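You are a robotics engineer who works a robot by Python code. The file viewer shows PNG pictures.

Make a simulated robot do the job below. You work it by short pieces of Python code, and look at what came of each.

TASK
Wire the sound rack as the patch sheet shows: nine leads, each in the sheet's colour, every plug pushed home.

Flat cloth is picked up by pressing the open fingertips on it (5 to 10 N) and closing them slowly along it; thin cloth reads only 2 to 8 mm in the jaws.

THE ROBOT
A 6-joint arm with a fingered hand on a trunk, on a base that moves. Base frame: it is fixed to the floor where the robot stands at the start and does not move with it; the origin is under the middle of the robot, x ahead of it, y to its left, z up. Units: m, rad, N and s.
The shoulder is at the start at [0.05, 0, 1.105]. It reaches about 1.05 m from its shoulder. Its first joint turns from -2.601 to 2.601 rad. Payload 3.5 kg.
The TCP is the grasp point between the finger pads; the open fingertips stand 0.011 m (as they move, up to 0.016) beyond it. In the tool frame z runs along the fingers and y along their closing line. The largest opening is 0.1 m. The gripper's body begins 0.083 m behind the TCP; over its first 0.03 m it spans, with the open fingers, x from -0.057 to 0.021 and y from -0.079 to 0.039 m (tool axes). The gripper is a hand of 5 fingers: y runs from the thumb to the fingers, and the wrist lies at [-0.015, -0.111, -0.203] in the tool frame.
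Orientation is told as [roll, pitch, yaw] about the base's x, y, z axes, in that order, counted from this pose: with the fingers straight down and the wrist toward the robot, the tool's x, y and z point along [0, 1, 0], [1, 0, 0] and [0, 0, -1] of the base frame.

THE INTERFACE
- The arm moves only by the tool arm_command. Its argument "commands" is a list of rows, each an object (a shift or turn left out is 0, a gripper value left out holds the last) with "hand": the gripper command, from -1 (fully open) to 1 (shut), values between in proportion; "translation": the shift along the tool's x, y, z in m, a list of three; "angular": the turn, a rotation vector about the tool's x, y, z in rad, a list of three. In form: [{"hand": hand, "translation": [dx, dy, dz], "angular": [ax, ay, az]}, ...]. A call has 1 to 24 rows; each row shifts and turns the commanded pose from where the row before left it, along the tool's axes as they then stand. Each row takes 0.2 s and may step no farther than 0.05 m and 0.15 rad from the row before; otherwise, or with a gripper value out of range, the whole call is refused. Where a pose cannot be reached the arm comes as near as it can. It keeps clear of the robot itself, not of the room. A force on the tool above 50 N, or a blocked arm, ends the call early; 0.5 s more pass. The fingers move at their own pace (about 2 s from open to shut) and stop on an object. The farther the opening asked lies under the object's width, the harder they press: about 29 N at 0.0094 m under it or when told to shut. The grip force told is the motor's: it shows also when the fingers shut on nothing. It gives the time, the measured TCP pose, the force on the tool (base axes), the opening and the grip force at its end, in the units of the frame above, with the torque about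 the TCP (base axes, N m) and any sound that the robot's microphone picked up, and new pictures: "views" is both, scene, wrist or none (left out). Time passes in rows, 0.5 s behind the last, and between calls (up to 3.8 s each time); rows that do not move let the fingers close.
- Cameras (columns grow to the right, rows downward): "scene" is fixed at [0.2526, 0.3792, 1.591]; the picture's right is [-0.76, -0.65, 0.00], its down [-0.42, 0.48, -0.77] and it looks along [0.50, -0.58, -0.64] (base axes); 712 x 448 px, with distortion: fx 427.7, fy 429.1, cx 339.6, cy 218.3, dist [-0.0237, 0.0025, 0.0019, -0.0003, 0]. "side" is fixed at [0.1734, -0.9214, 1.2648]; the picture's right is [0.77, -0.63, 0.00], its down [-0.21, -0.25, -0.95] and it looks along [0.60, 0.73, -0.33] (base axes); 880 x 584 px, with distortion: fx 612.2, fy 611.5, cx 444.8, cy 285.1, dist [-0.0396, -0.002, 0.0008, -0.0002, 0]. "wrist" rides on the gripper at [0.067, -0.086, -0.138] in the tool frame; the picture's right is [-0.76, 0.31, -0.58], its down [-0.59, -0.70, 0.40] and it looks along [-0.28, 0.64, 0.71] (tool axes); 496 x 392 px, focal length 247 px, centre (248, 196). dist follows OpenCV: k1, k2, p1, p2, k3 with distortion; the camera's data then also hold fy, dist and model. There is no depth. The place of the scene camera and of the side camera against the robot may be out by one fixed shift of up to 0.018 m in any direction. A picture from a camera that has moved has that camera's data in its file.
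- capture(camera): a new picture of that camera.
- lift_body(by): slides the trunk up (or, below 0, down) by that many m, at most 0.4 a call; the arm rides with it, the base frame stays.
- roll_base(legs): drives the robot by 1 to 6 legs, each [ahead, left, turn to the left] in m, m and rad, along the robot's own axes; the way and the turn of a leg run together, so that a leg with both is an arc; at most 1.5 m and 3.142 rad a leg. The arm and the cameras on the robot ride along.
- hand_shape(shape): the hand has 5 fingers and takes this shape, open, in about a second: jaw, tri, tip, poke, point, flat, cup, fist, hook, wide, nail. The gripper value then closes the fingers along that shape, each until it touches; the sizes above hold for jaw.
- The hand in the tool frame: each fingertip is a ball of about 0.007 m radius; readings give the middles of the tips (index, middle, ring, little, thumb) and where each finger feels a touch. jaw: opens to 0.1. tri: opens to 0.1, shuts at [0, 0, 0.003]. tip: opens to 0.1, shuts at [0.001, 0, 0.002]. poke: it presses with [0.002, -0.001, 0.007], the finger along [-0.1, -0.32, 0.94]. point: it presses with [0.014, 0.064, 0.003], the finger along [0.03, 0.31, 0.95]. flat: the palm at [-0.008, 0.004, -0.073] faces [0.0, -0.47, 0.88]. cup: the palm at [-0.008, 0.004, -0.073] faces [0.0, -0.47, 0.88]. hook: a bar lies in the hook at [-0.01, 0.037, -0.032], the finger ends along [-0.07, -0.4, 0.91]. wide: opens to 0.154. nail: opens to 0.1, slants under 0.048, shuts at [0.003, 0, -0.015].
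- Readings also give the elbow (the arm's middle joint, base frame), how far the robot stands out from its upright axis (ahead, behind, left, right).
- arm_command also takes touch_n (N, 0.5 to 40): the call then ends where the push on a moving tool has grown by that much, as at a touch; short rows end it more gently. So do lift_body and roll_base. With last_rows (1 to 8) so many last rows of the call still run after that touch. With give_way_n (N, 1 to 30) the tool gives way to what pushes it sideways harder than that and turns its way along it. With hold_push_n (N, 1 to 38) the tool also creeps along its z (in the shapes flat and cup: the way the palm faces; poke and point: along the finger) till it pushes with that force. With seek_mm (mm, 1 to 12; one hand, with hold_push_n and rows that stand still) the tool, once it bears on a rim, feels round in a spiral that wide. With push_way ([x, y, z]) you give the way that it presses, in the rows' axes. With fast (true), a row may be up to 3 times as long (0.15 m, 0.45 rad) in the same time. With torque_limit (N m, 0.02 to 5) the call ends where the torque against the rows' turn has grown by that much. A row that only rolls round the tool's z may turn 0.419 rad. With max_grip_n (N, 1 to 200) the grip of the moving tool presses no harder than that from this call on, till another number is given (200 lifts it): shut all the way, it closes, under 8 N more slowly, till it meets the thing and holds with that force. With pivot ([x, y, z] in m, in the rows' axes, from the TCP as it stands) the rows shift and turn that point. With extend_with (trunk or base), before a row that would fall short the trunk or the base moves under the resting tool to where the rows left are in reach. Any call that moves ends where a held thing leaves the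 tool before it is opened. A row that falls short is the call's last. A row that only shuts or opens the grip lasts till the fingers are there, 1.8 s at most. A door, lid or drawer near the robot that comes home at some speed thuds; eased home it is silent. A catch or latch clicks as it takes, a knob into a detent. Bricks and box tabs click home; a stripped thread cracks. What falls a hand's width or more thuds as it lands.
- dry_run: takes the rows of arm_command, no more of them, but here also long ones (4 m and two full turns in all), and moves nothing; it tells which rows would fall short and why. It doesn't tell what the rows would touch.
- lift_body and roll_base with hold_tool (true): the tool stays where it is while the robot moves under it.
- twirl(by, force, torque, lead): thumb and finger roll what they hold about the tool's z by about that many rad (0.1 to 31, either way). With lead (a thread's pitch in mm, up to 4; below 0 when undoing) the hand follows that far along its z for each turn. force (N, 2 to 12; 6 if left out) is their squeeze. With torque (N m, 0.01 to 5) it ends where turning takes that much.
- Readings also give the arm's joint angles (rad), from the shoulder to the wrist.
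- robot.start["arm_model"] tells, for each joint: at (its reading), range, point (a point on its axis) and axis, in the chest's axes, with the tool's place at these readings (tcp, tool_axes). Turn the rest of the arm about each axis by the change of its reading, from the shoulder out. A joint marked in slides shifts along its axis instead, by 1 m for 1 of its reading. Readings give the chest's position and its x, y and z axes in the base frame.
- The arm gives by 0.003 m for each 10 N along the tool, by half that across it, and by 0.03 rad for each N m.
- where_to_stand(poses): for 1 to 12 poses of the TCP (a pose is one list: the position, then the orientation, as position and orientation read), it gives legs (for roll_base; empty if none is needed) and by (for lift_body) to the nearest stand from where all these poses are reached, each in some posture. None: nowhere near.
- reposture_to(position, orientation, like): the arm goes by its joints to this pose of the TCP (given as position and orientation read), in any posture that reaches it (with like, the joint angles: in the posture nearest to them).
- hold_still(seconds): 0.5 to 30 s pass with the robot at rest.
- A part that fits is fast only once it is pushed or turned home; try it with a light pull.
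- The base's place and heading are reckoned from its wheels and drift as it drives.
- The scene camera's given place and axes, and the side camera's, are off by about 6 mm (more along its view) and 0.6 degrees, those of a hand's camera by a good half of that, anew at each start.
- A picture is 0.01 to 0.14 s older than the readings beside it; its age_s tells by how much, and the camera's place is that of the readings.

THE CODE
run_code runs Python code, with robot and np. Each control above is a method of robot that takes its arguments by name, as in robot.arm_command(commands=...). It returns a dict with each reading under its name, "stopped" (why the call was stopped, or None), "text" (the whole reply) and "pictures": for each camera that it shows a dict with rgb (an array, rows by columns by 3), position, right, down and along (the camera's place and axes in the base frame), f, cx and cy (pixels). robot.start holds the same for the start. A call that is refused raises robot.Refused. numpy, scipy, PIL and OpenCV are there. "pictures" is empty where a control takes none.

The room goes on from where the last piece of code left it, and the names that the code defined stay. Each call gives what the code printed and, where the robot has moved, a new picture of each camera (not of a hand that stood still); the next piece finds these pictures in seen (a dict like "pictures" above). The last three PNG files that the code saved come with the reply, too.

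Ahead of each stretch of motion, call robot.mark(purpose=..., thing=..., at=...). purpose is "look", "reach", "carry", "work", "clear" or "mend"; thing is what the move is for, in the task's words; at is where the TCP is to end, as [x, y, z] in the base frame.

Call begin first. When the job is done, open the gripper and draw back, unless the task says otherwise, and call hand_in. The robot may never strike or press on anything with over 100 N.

Request:
begin()

```text
The code runs in /workdir/runs/start0.
time: 0.0
position: [0.4087, -0.4109, 1.2077]
orientation: [0.0, -0.002, -0.002]
contact_force: [-0.4, 0.1, 0.3]
wrist_torque: [-0.01, 0.03, 0.0]
opening: 0.0997
finger_force: 0.1
shape: jaw
fingertips: [[0.0064, 0.0553, 0.0001], [-0.0103, 0.0567, 0.0044], [-0.0274, 0.0564, -0.0001], [-0.0428, 0.0527, -0.0207], [-0.0006, -0.0576, 0.0024]]
joint angles: [1.044, 2.126, 0.0, 0.099, 0.555, -1.735, -0.84]
elbow: [0.255, -0.3511, 1.3561]
trunk travel left (down, up): [-0.6, 0.11]
robot x, y, heading: [-0.0018, 0.0014, 0.0]
stands out: [0.48, 0.31, 0.31, 0.478]
chest position: [-0.0003, -0.0008, 1.1042]
chest axes: [[1.0, 0.0, -0.0001], [0.0, 1.0, 0.0003], [0.0001, -0.0003, 1.0]]
at 0 s; pictures: scene, wrist, side
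```

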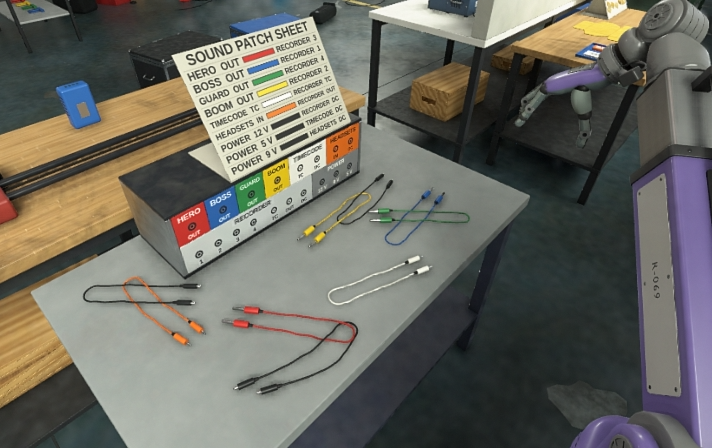

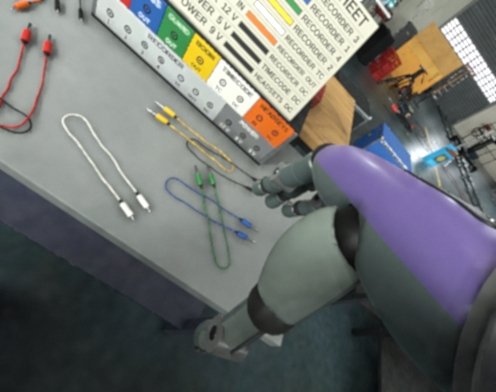

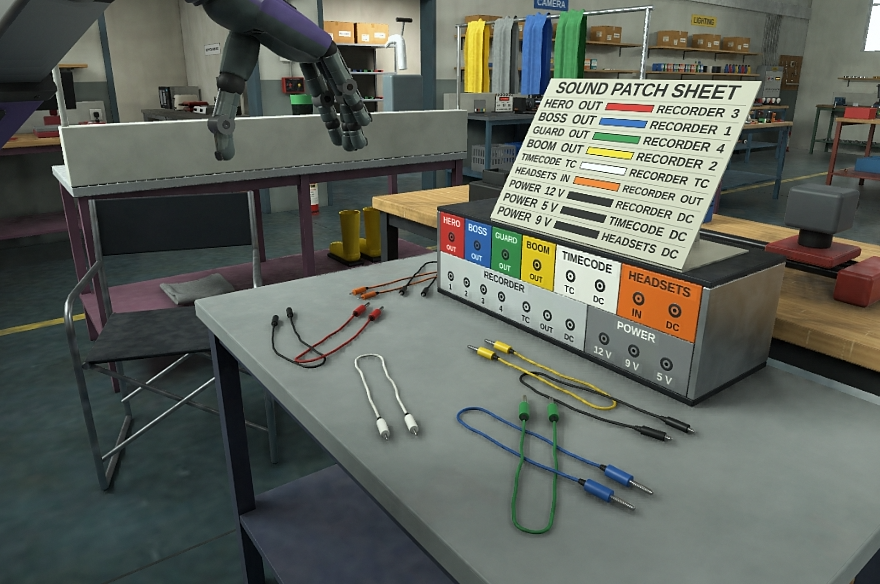

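```python
from PIL import Image
import cv2, json
s=robot.start
print(s.keys())
for k,v in s.items():
    if k not in('pictures','text'): print(k,v)
for c,p in s['pictures'].items():
    print(c,{k:v for k,v in p.items() if k!='rgb'},p['rgb'].shape)
    Image.fromarray(p['rgb']).save(f'start_{c}.png')
def crop(rgb,x0,y0,x1,y1,sc,name):
    im=Image.fromarray(rgb).crop((x0,y0,x1,y1)).resize((int((x1-x0)*sc),int((y1-y0)*sc)),Image.BICUBIC); im.save(name)
crop(s['pictures']['side']['rgb'],420,60,800,420,3.5,'a.png')
crop(s['pictures']['scene']['rgb'],100,0,400,300,4,'b.png')
print([m for m in dir(robot) if not m.startswith('_')])
```

```text
dict_keys(['stopped', 'text', 'time', 'position', 'orientation', 'contact_force', 'wrist_torque', 'opening', 'finger_force', 'shape', 'fingertips', 'joint angles', 'elbow', 'trunk travel left (down, up)', 'robot x, y, heading', 'stands out', 'chest position', 'chest axes', 'pictures', 'arm_model'])
stopped None
time 0.0
position [0.4087, -0.4109, 1.2077]
orientation [0.0, -0.002, -0.002]
contact_force [-0.4, 0.1, 0.3]
wrist_torque [-0.01, 0.03, 0.0]
opening 0.0997
finger_force 0.1
shape jaw
fingertips [[0.0064, 0.0553, 0.0001], [-0.0103, 0.0567, 0.0044], [-0.0274, 0.0564, -0.0001], [-0.0428, 0.0527, -0.0207], [-0.0006, -0.0576, 0.0024]]
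joint angles [1.044, 2.126, 0.0, 0.099, 0.555, -1.735, -0.84]
elbow [0.255, -0.3511, 1.3561]
trunk travel left (down, up) [-0.6, 0.11]
robot x, y, heading [-0.0018, 0.0014, 0.0]
stands out [0.48, 0.31, 0.31, 0.478]
chest position [-0.0003, -0.0008, 1.1042]
chest axes [[1.0, 0.0, -0.0001], [0.0, 1.0, 0.0003], [0.0001, -0.0003, 1.0]]
arm_model {'at': [1.04353, 2.12633, 0.0, 0.09983, 0.55519, -1.73538, -0.83933], 'range': [[-2.56563, 2.56563], [0.66323, 2.40855], [0.0, 0.0], [0.0, 0.33161], [-2.86234, 2.86234], [-2.00713, 2.00713], [-3.00197, 3.00197]], 'point': [[0.0499, 0.0003, -0.1297], [0.0499, 0.0004, 0.0003], [0.2038, -0.2639, 0.1903], [0.255, -0.3518, 0.2535], [0.255, -0.3518, 0.2535], [0.2978, -0.4252, 0.3062], [0.3369, -0.4252, 0.2543]], 'axis': [[0.0001, -0.0003, -1.0], [-0.8642, -0.5032, 0.0001], [0.0, 0.0, 0.0], [0.4275, -0.734, 0.5277], [0.4275, -0.734, 0.5277], [-0.5944, -0.668, -0.4477], [0.6018, -0.0003, -0.7986]], 'slides': [False, False, False, True, False, False, False], 'tcp': [0.409, -0.4103, 0.1033], 'tool_axes': [[0.0001, 1.0, -0.0003], [1.0, -0.0001, 0.0], [0.0, -0.0003, -1.0]]}
scene {'position': array([0.2526, 0.3792, 1.591 ]), 'right': array([-0.7575, -0.6529,  0.    ]), 'down': array([-0.4163,  0.483 , -0.7704]), 'along': array([ 0.5029, -0.5835, -0.6376]), 'f': 427.7, 'cx': 339.6, 'cy': 218.3, 'fy': 429.1, 'dist': array([-0.0237,  0.0025,  0.0019, -0.0003,  0.    ]), 'model': 'radial', 'age_s': 0.122} (448, 712, 3)
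wrist {'position': array([ 0.3221, -0.3459,  1.3457]), 'right': array([ 0.3072, -0.7568,  0.5771]), 'down': array([-0.7022, -0.5895, -0.3993]), 'along': array([ 0.6423, -0.2826, -0.7125]), 'f': 246.6, 'cx': 248.0, 'cy': 196.0, 'age_s': 0.11} (392, 496, 3)
side {'position': array([ 0.1734, -0.9214,  1.2648]), 'right': array([ 0.7731, -0.6342,  0.    ]), 'down': array([-0.2067, -0.2519, -0.9454]), 'along': array([ 0.5996,  0.7309, -0.3259]), 'f': 612.2, 'cx': 444.8, 'cy': 285.1, 'fy': 611.5, 'dist': array([-0.0396, -0.002 ,  0.0008, -0.0002,  0.    ]), 'model': 'radial', 'age_s': 0.112} (584, 880, 3)
['Refused', 'start']
at 0 s; pictures: start_side.png, a.png, b.png
```

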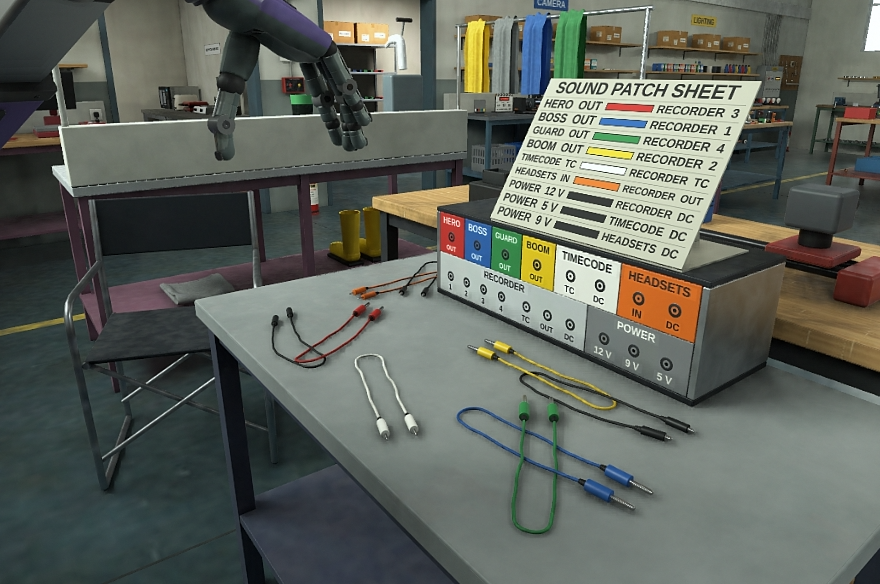

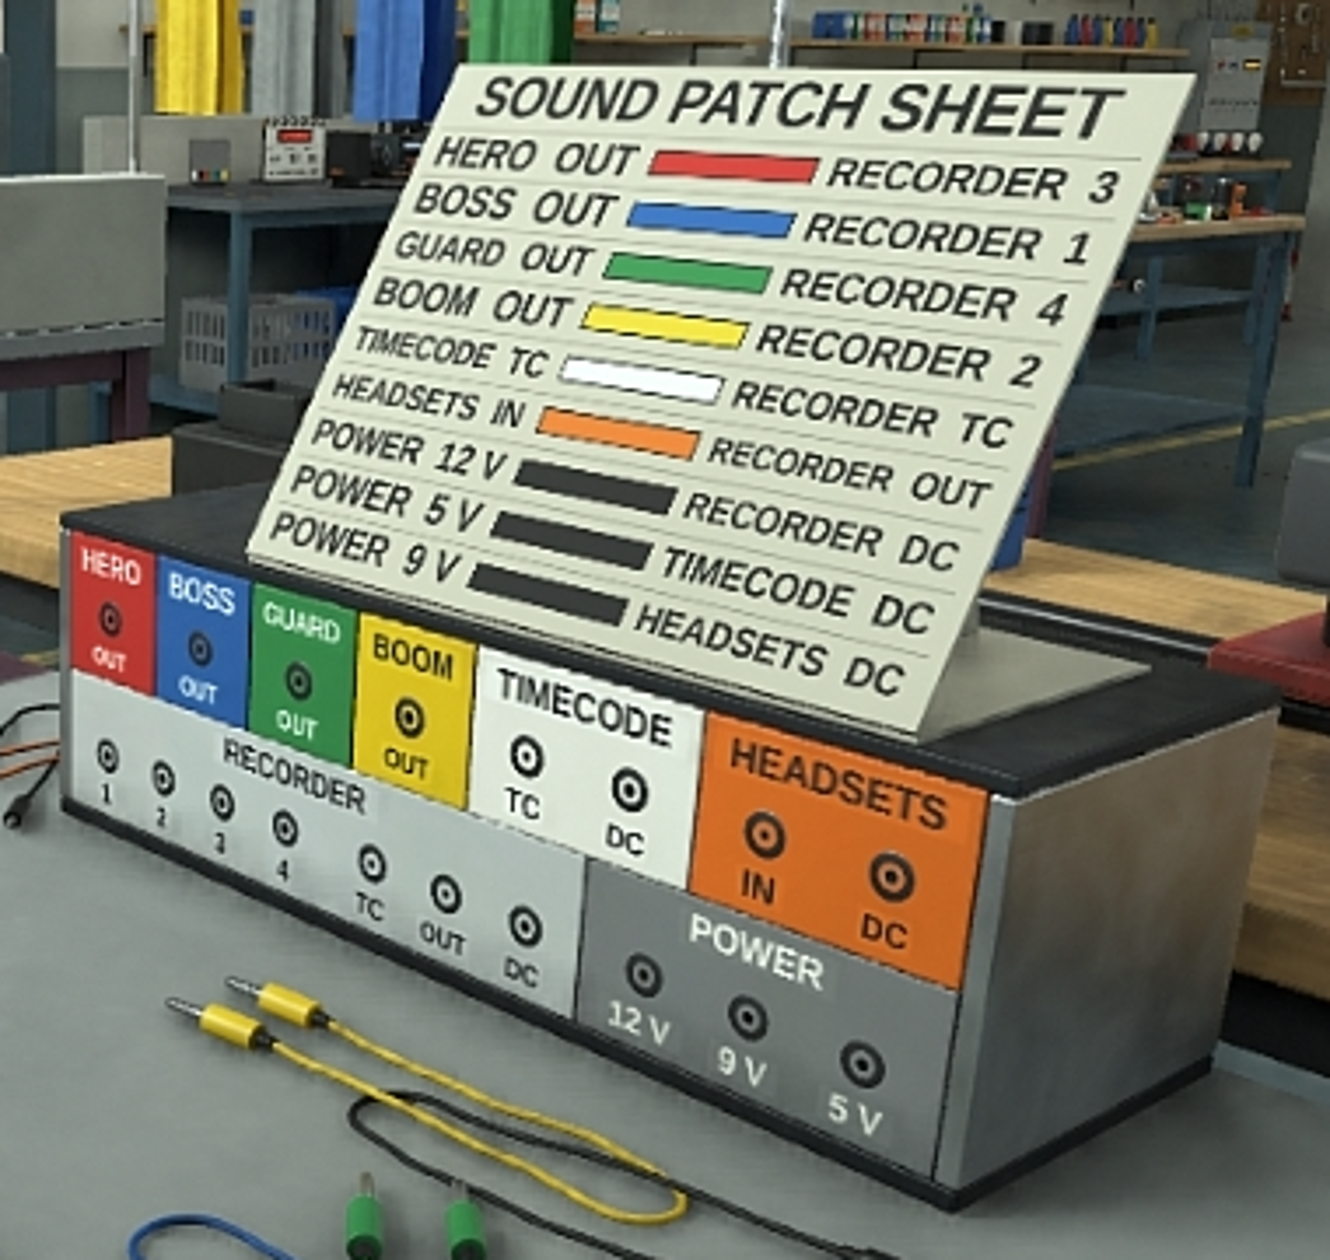

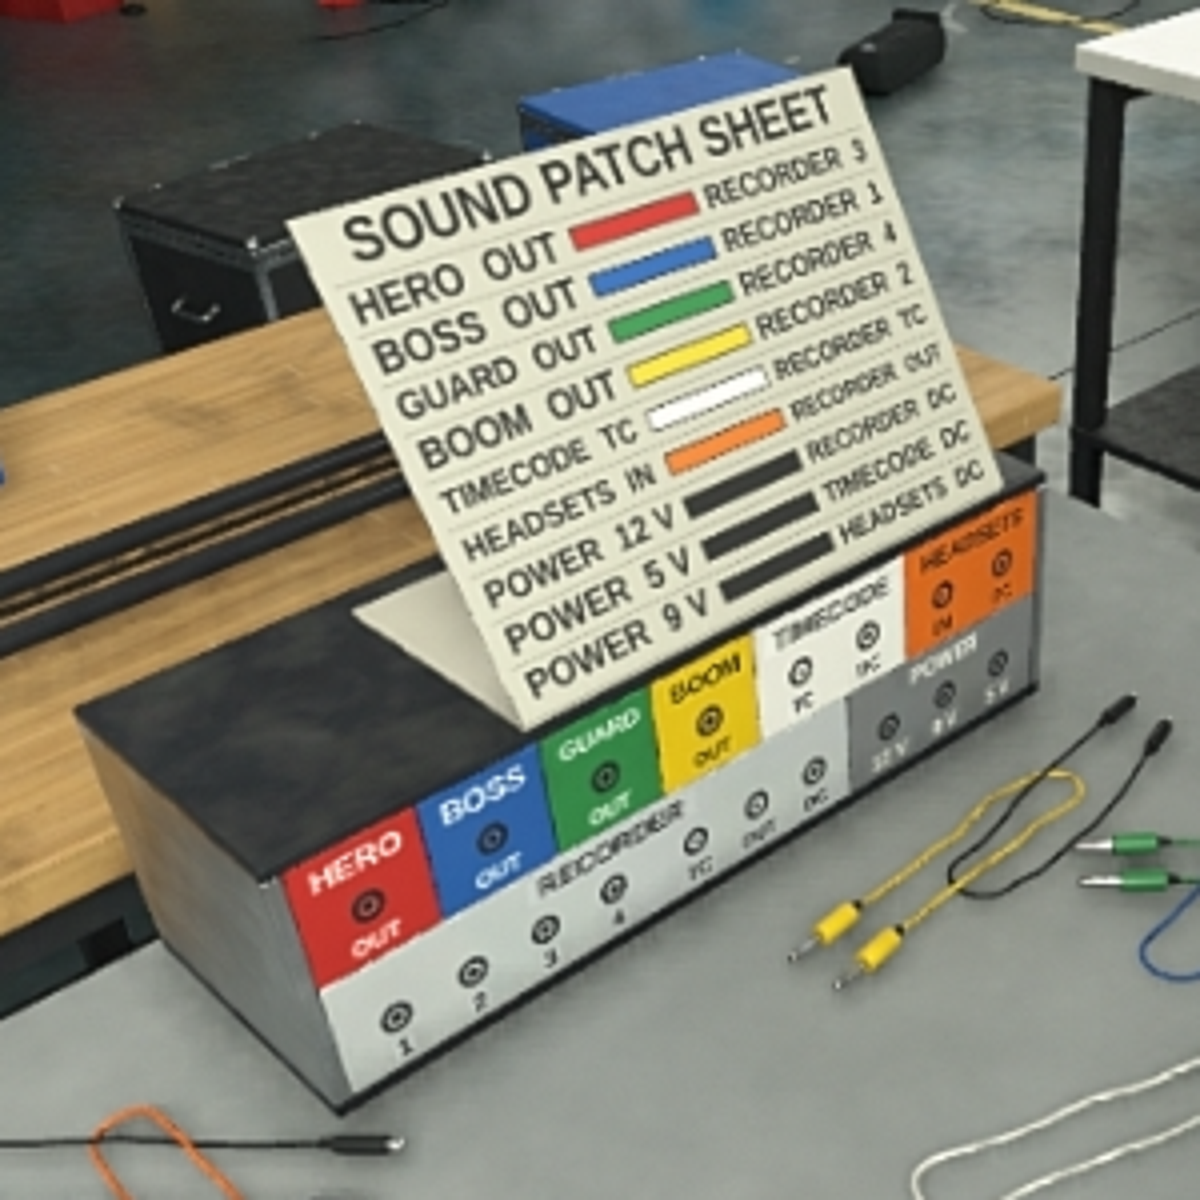

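```python
import time
def cap(cam,n=1):
    ims=[]
    for i in range(n):
        r=robot.capture(camera=cam)
        p=r['pictures'][cam]; ims.append(p['rgb'].astype(np.float32))
    p=dict(p); p['rgb']=np.clip(np.mean(ims,0)+.5,0,255).astype(np.uint8); p['f32']=np.mean(ims,0)
    return p
t=time.time()
S0=cap('scene',6); D0=cap('side',6); W0=cap('wrist',6)
print(time.time()-t)
r=robot.capture(camera='wrist'); print(r['text'])
from PIL import ImageDraw
def crop(p,x0,y0,x1,y1,sc,name,pts=None,grid=10,gamma=1.0):
    rgb=p['rgb'] if isinstance(p,dict) else p
    if gamma!=1: rgb=(255*(rgb/255.)**gamma).astype(np.uint8)
    x0,y0,x1,y1=[int(round(v)) for v in (x0,y0,x1,y1)]
    im=Image.fromarray(rgb).crop((x0,y0,x1,y1)).resize((int((x1-x0)*sc),int((y1-y0)*sc)),Image.BICUBIC)
    d=ImageDraw.Draw(im)
    if grid:
        for x in range((x0//grid+1)*grid,x1,grid):
            X=(x-x0+.5)*sc; d.line([X,0,X,6],fill=(255,255,0)); d.text((X-8,7),str(x),fill=(255,255,0))
        for y in range((y0//grid+1)*grid,y1,grid):
            Y=(y-y0+.5)*sc; d.line([0,Y,6,Y],fill=(255,255,0)); d.text((8,Y-5),str(y),fill=(255,255,0))
    if pts is not None:
        for q in pts:
            X=(q[0]-x0+.5)*sc;Y=(q[1]-y0+.5)*sc
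            d.line([X-4,Y,X+4,Y],fill=(255,0,255)); d.line([X,Y-4,X,Y+4],fill=(255,0,255))
    if name: im.save(name)
    return im
crop(S0,70,260,380,410,5,'a.png')
crop(S0,280,160,490,320,6,'b.png')
crop(D0,440,320,720,550,5,'c.png')
```

```text
10.734164476394653
taken
at 0 s; pictures: a.png, b.png, c.png
```

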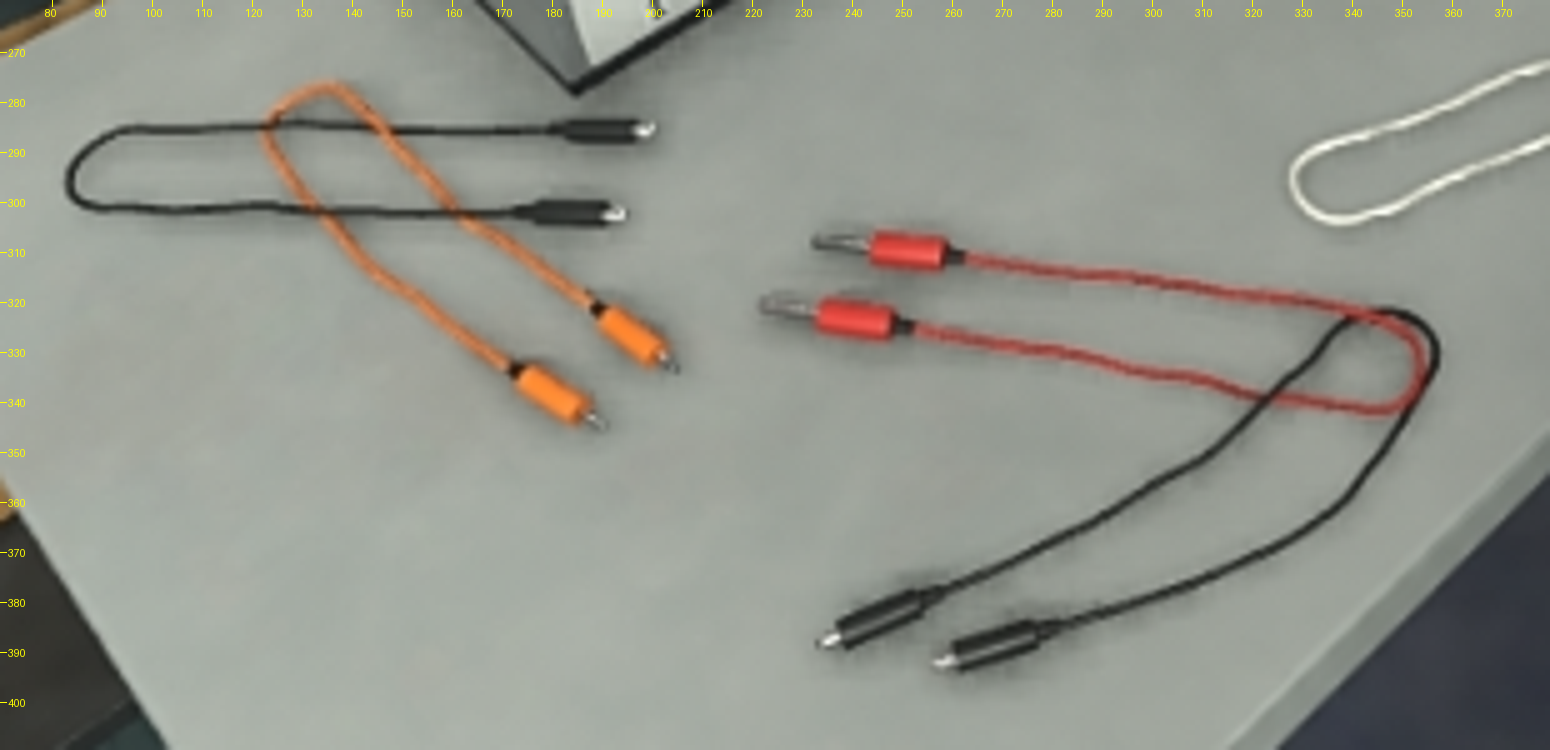

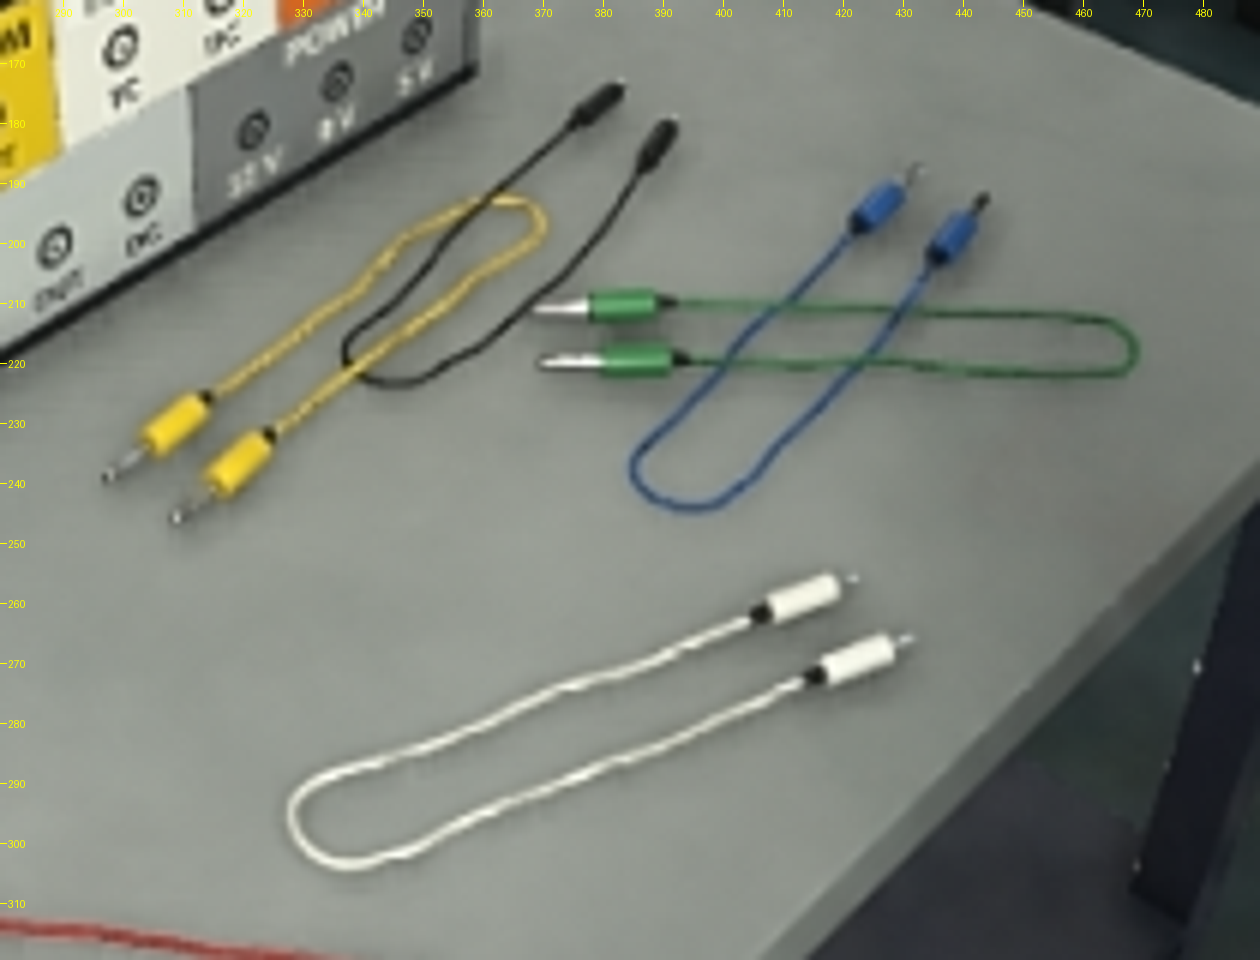

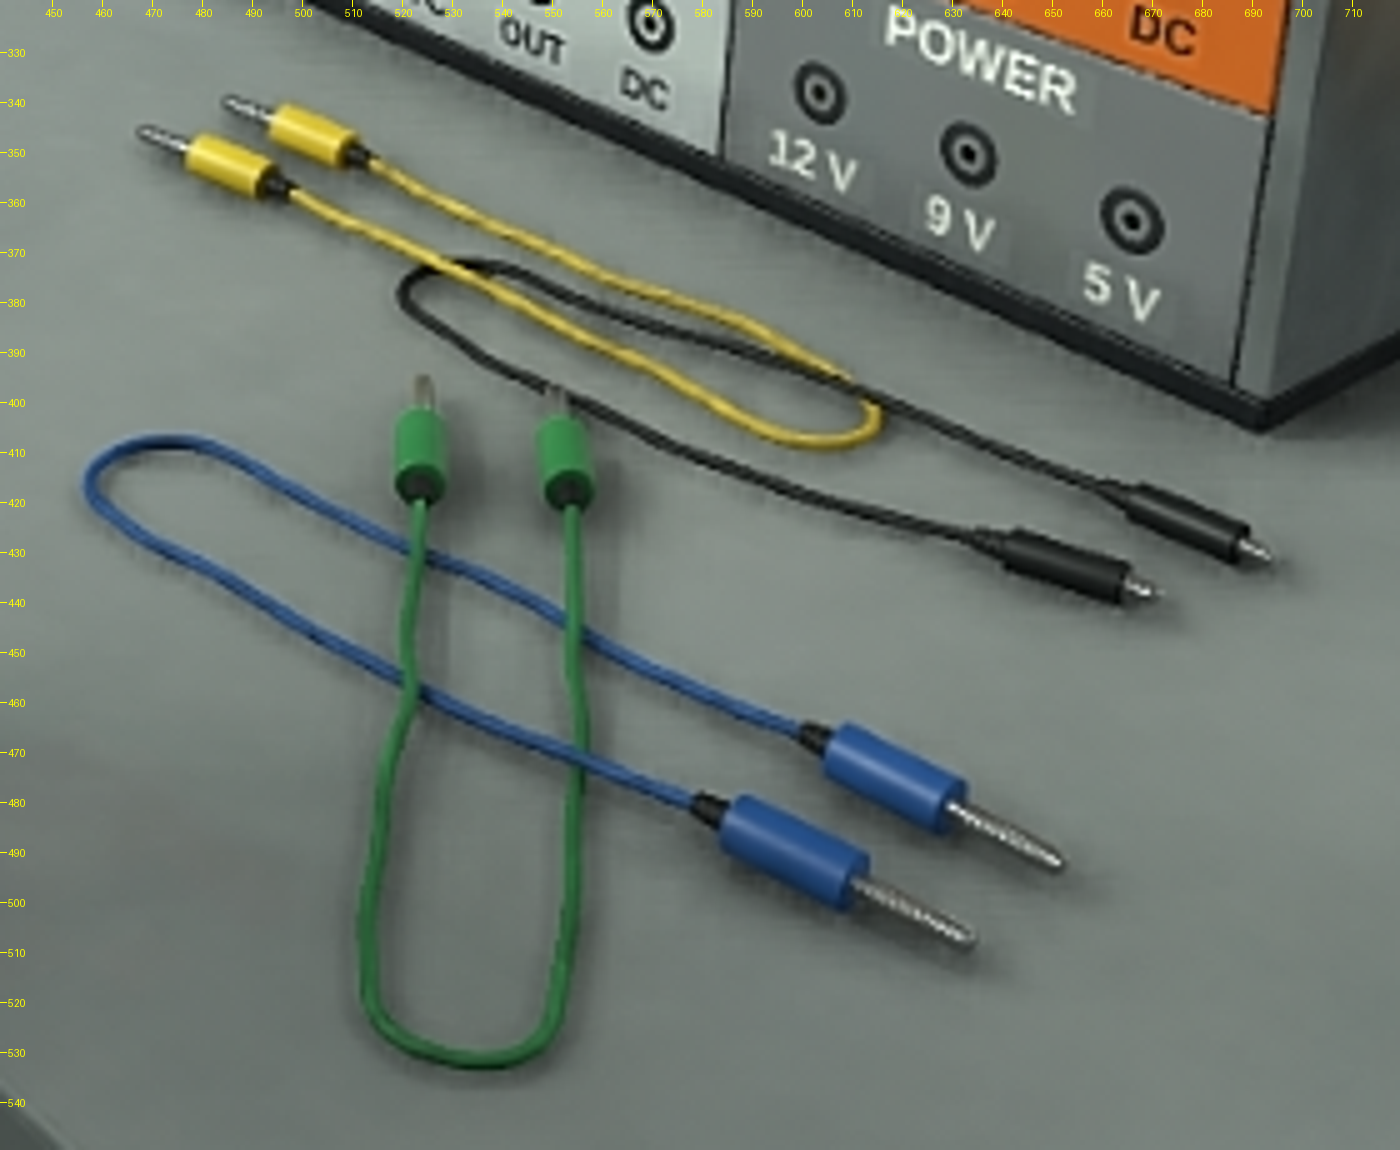

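```python
crop(S0,160,120,370,290,7,'a.png')
crop(D0,425,195,725,415,5,'b.png')
crop(W0,0,0,320,280,4.5,'c.png')
```

```text
at 0 s; pictures: a.png, b.png, c.png
```

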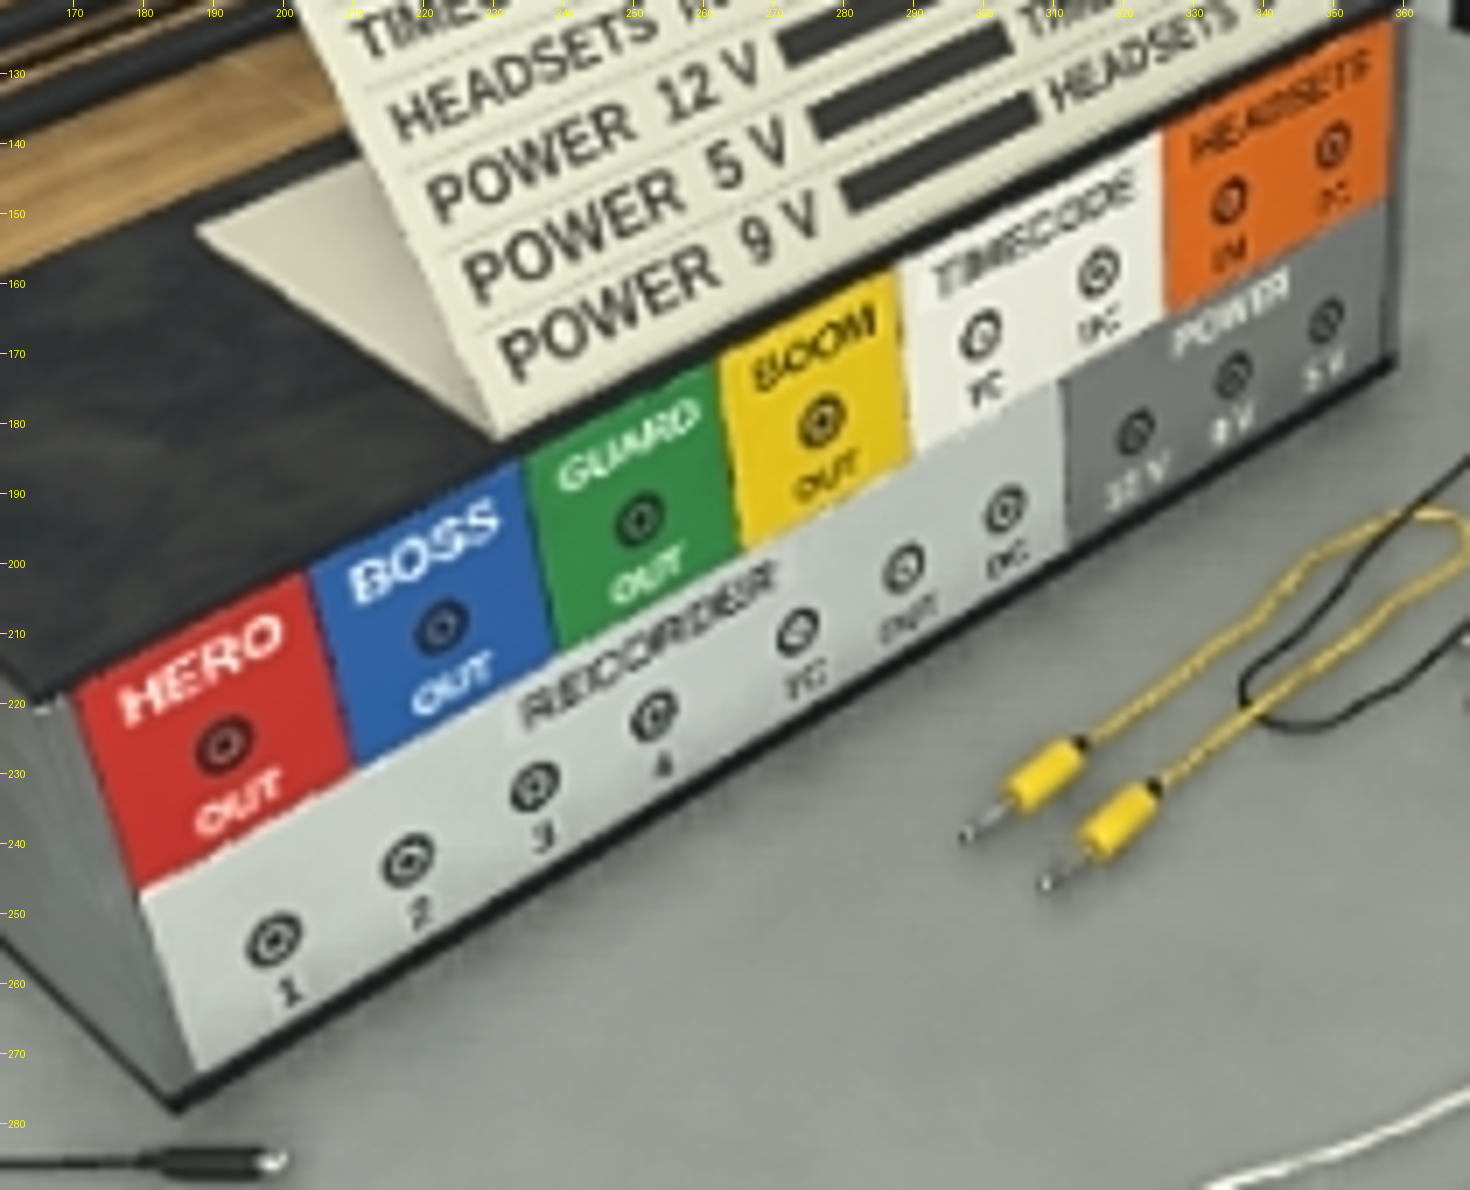

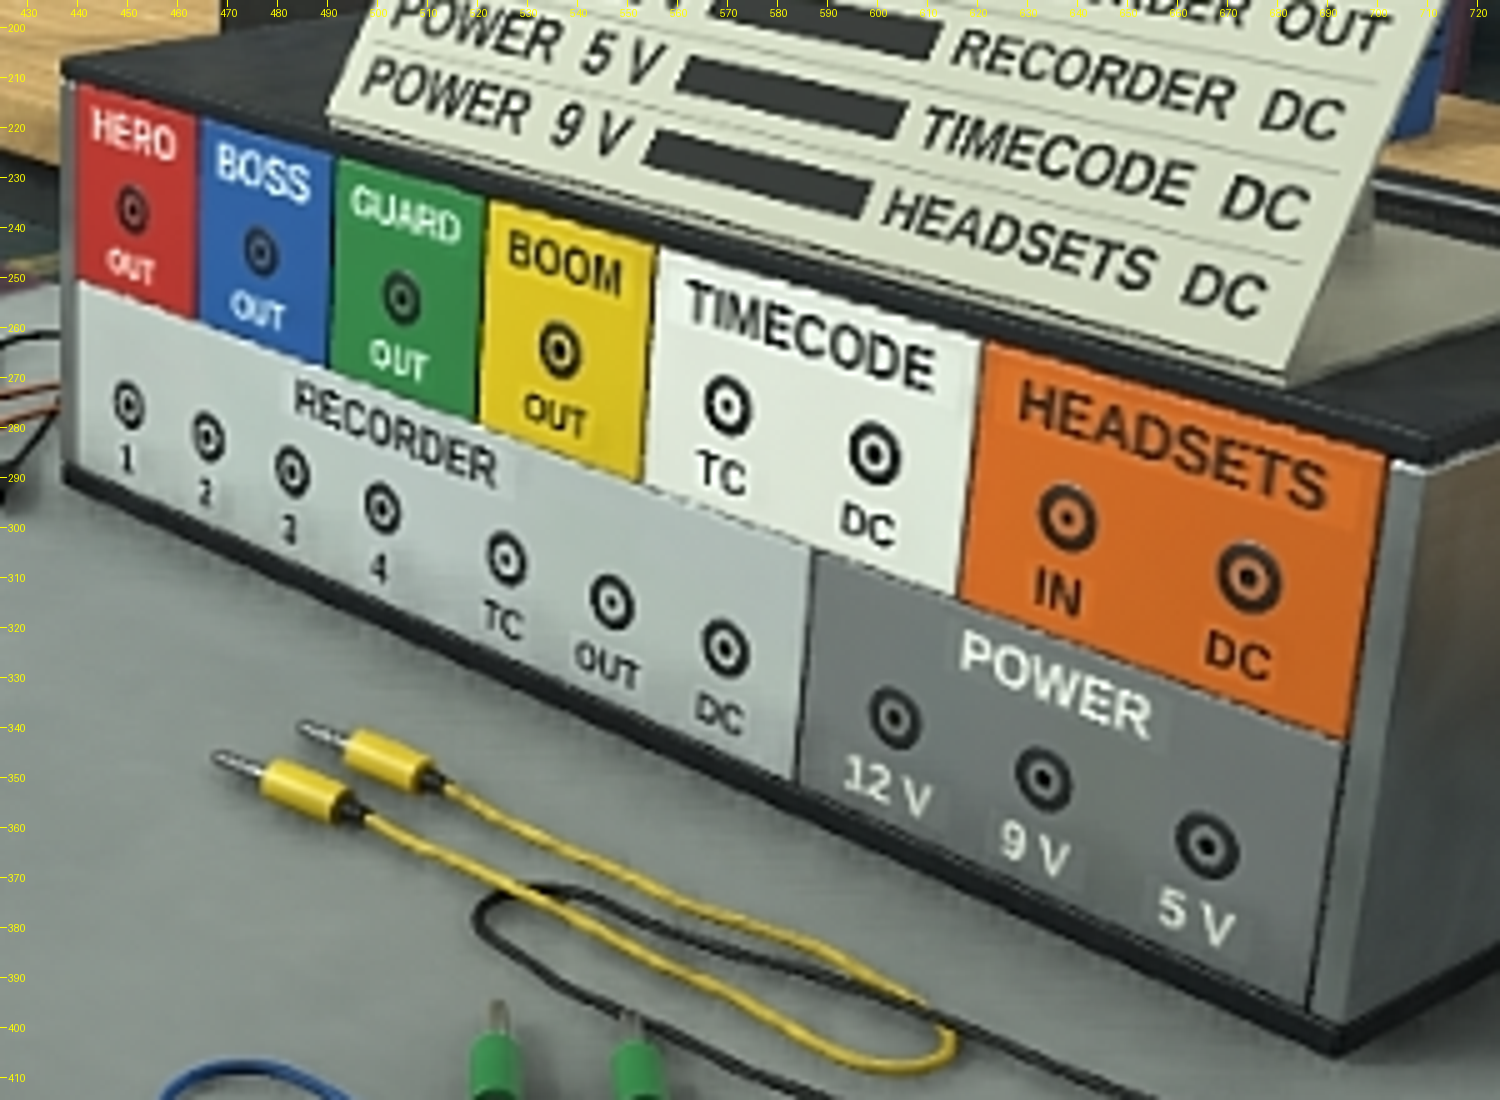

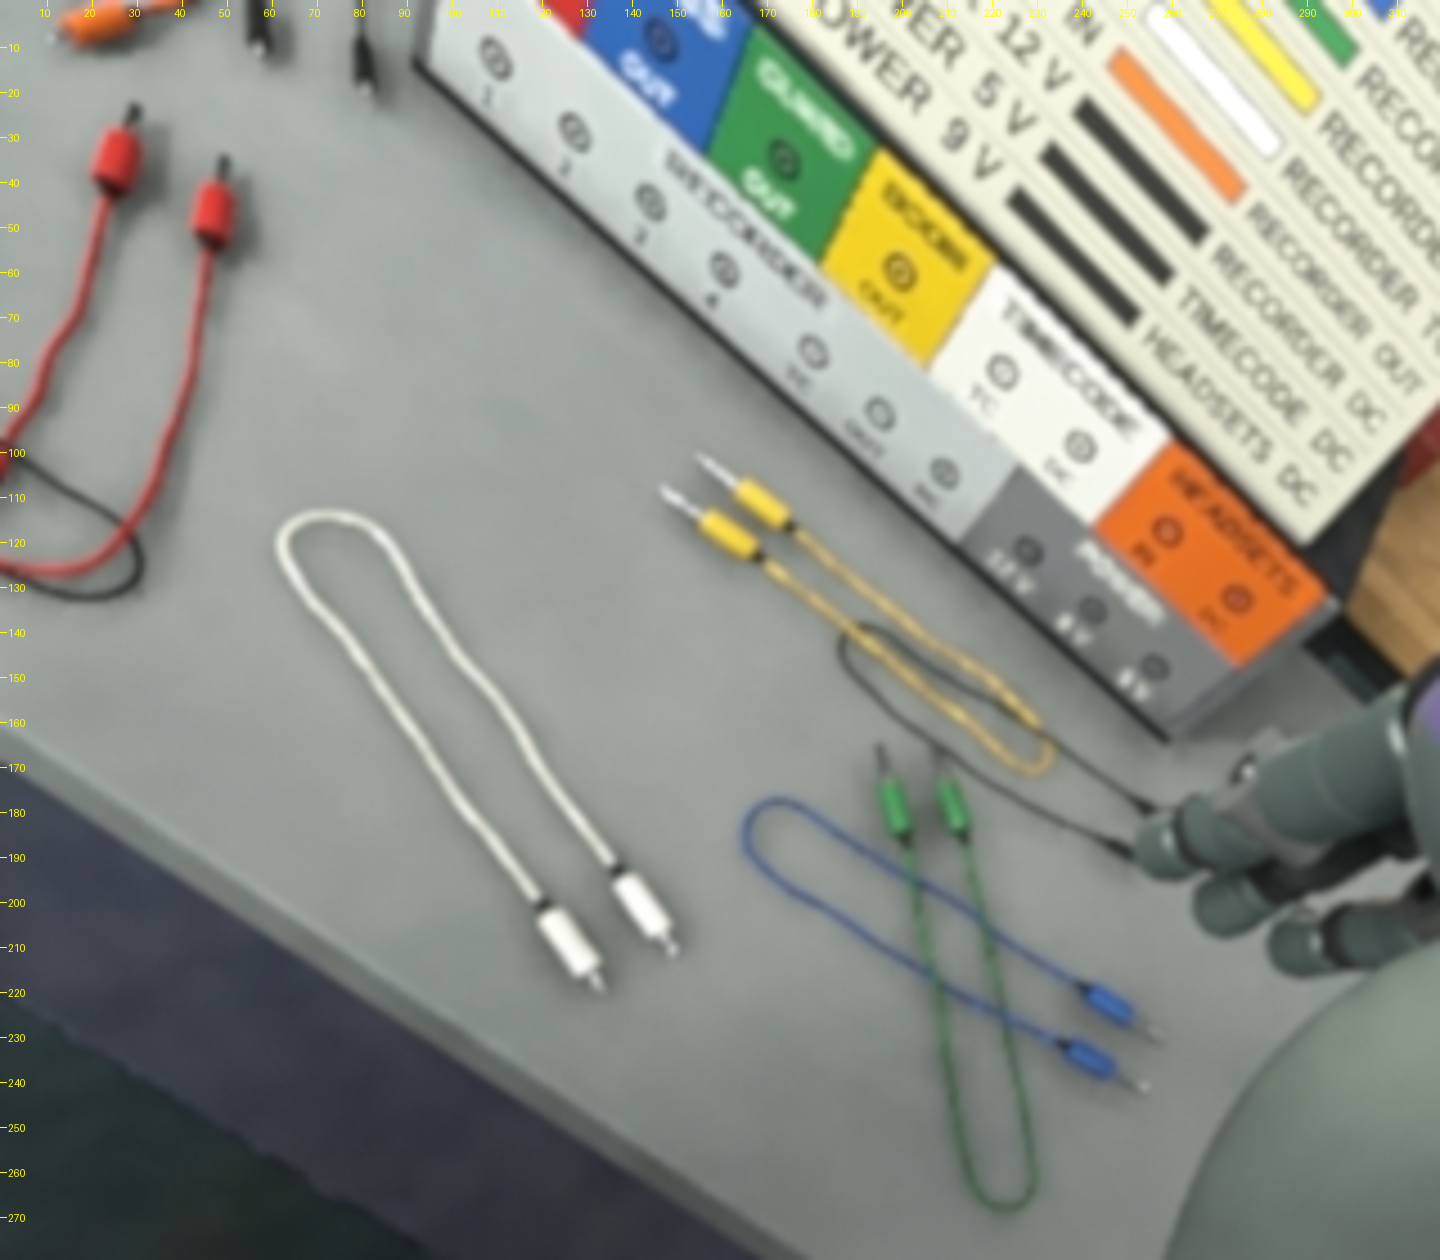

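```python
crop(D0,255,245,455,450,6,'a.png')
crop(D0,180,0,400,180,6,'b.png',gamma=.7)
crop(S0,500,30,660,170,7,'c.png',gamma=.7)
```

```text
at 0 s; pictures: a.png, b.png, c.png
```

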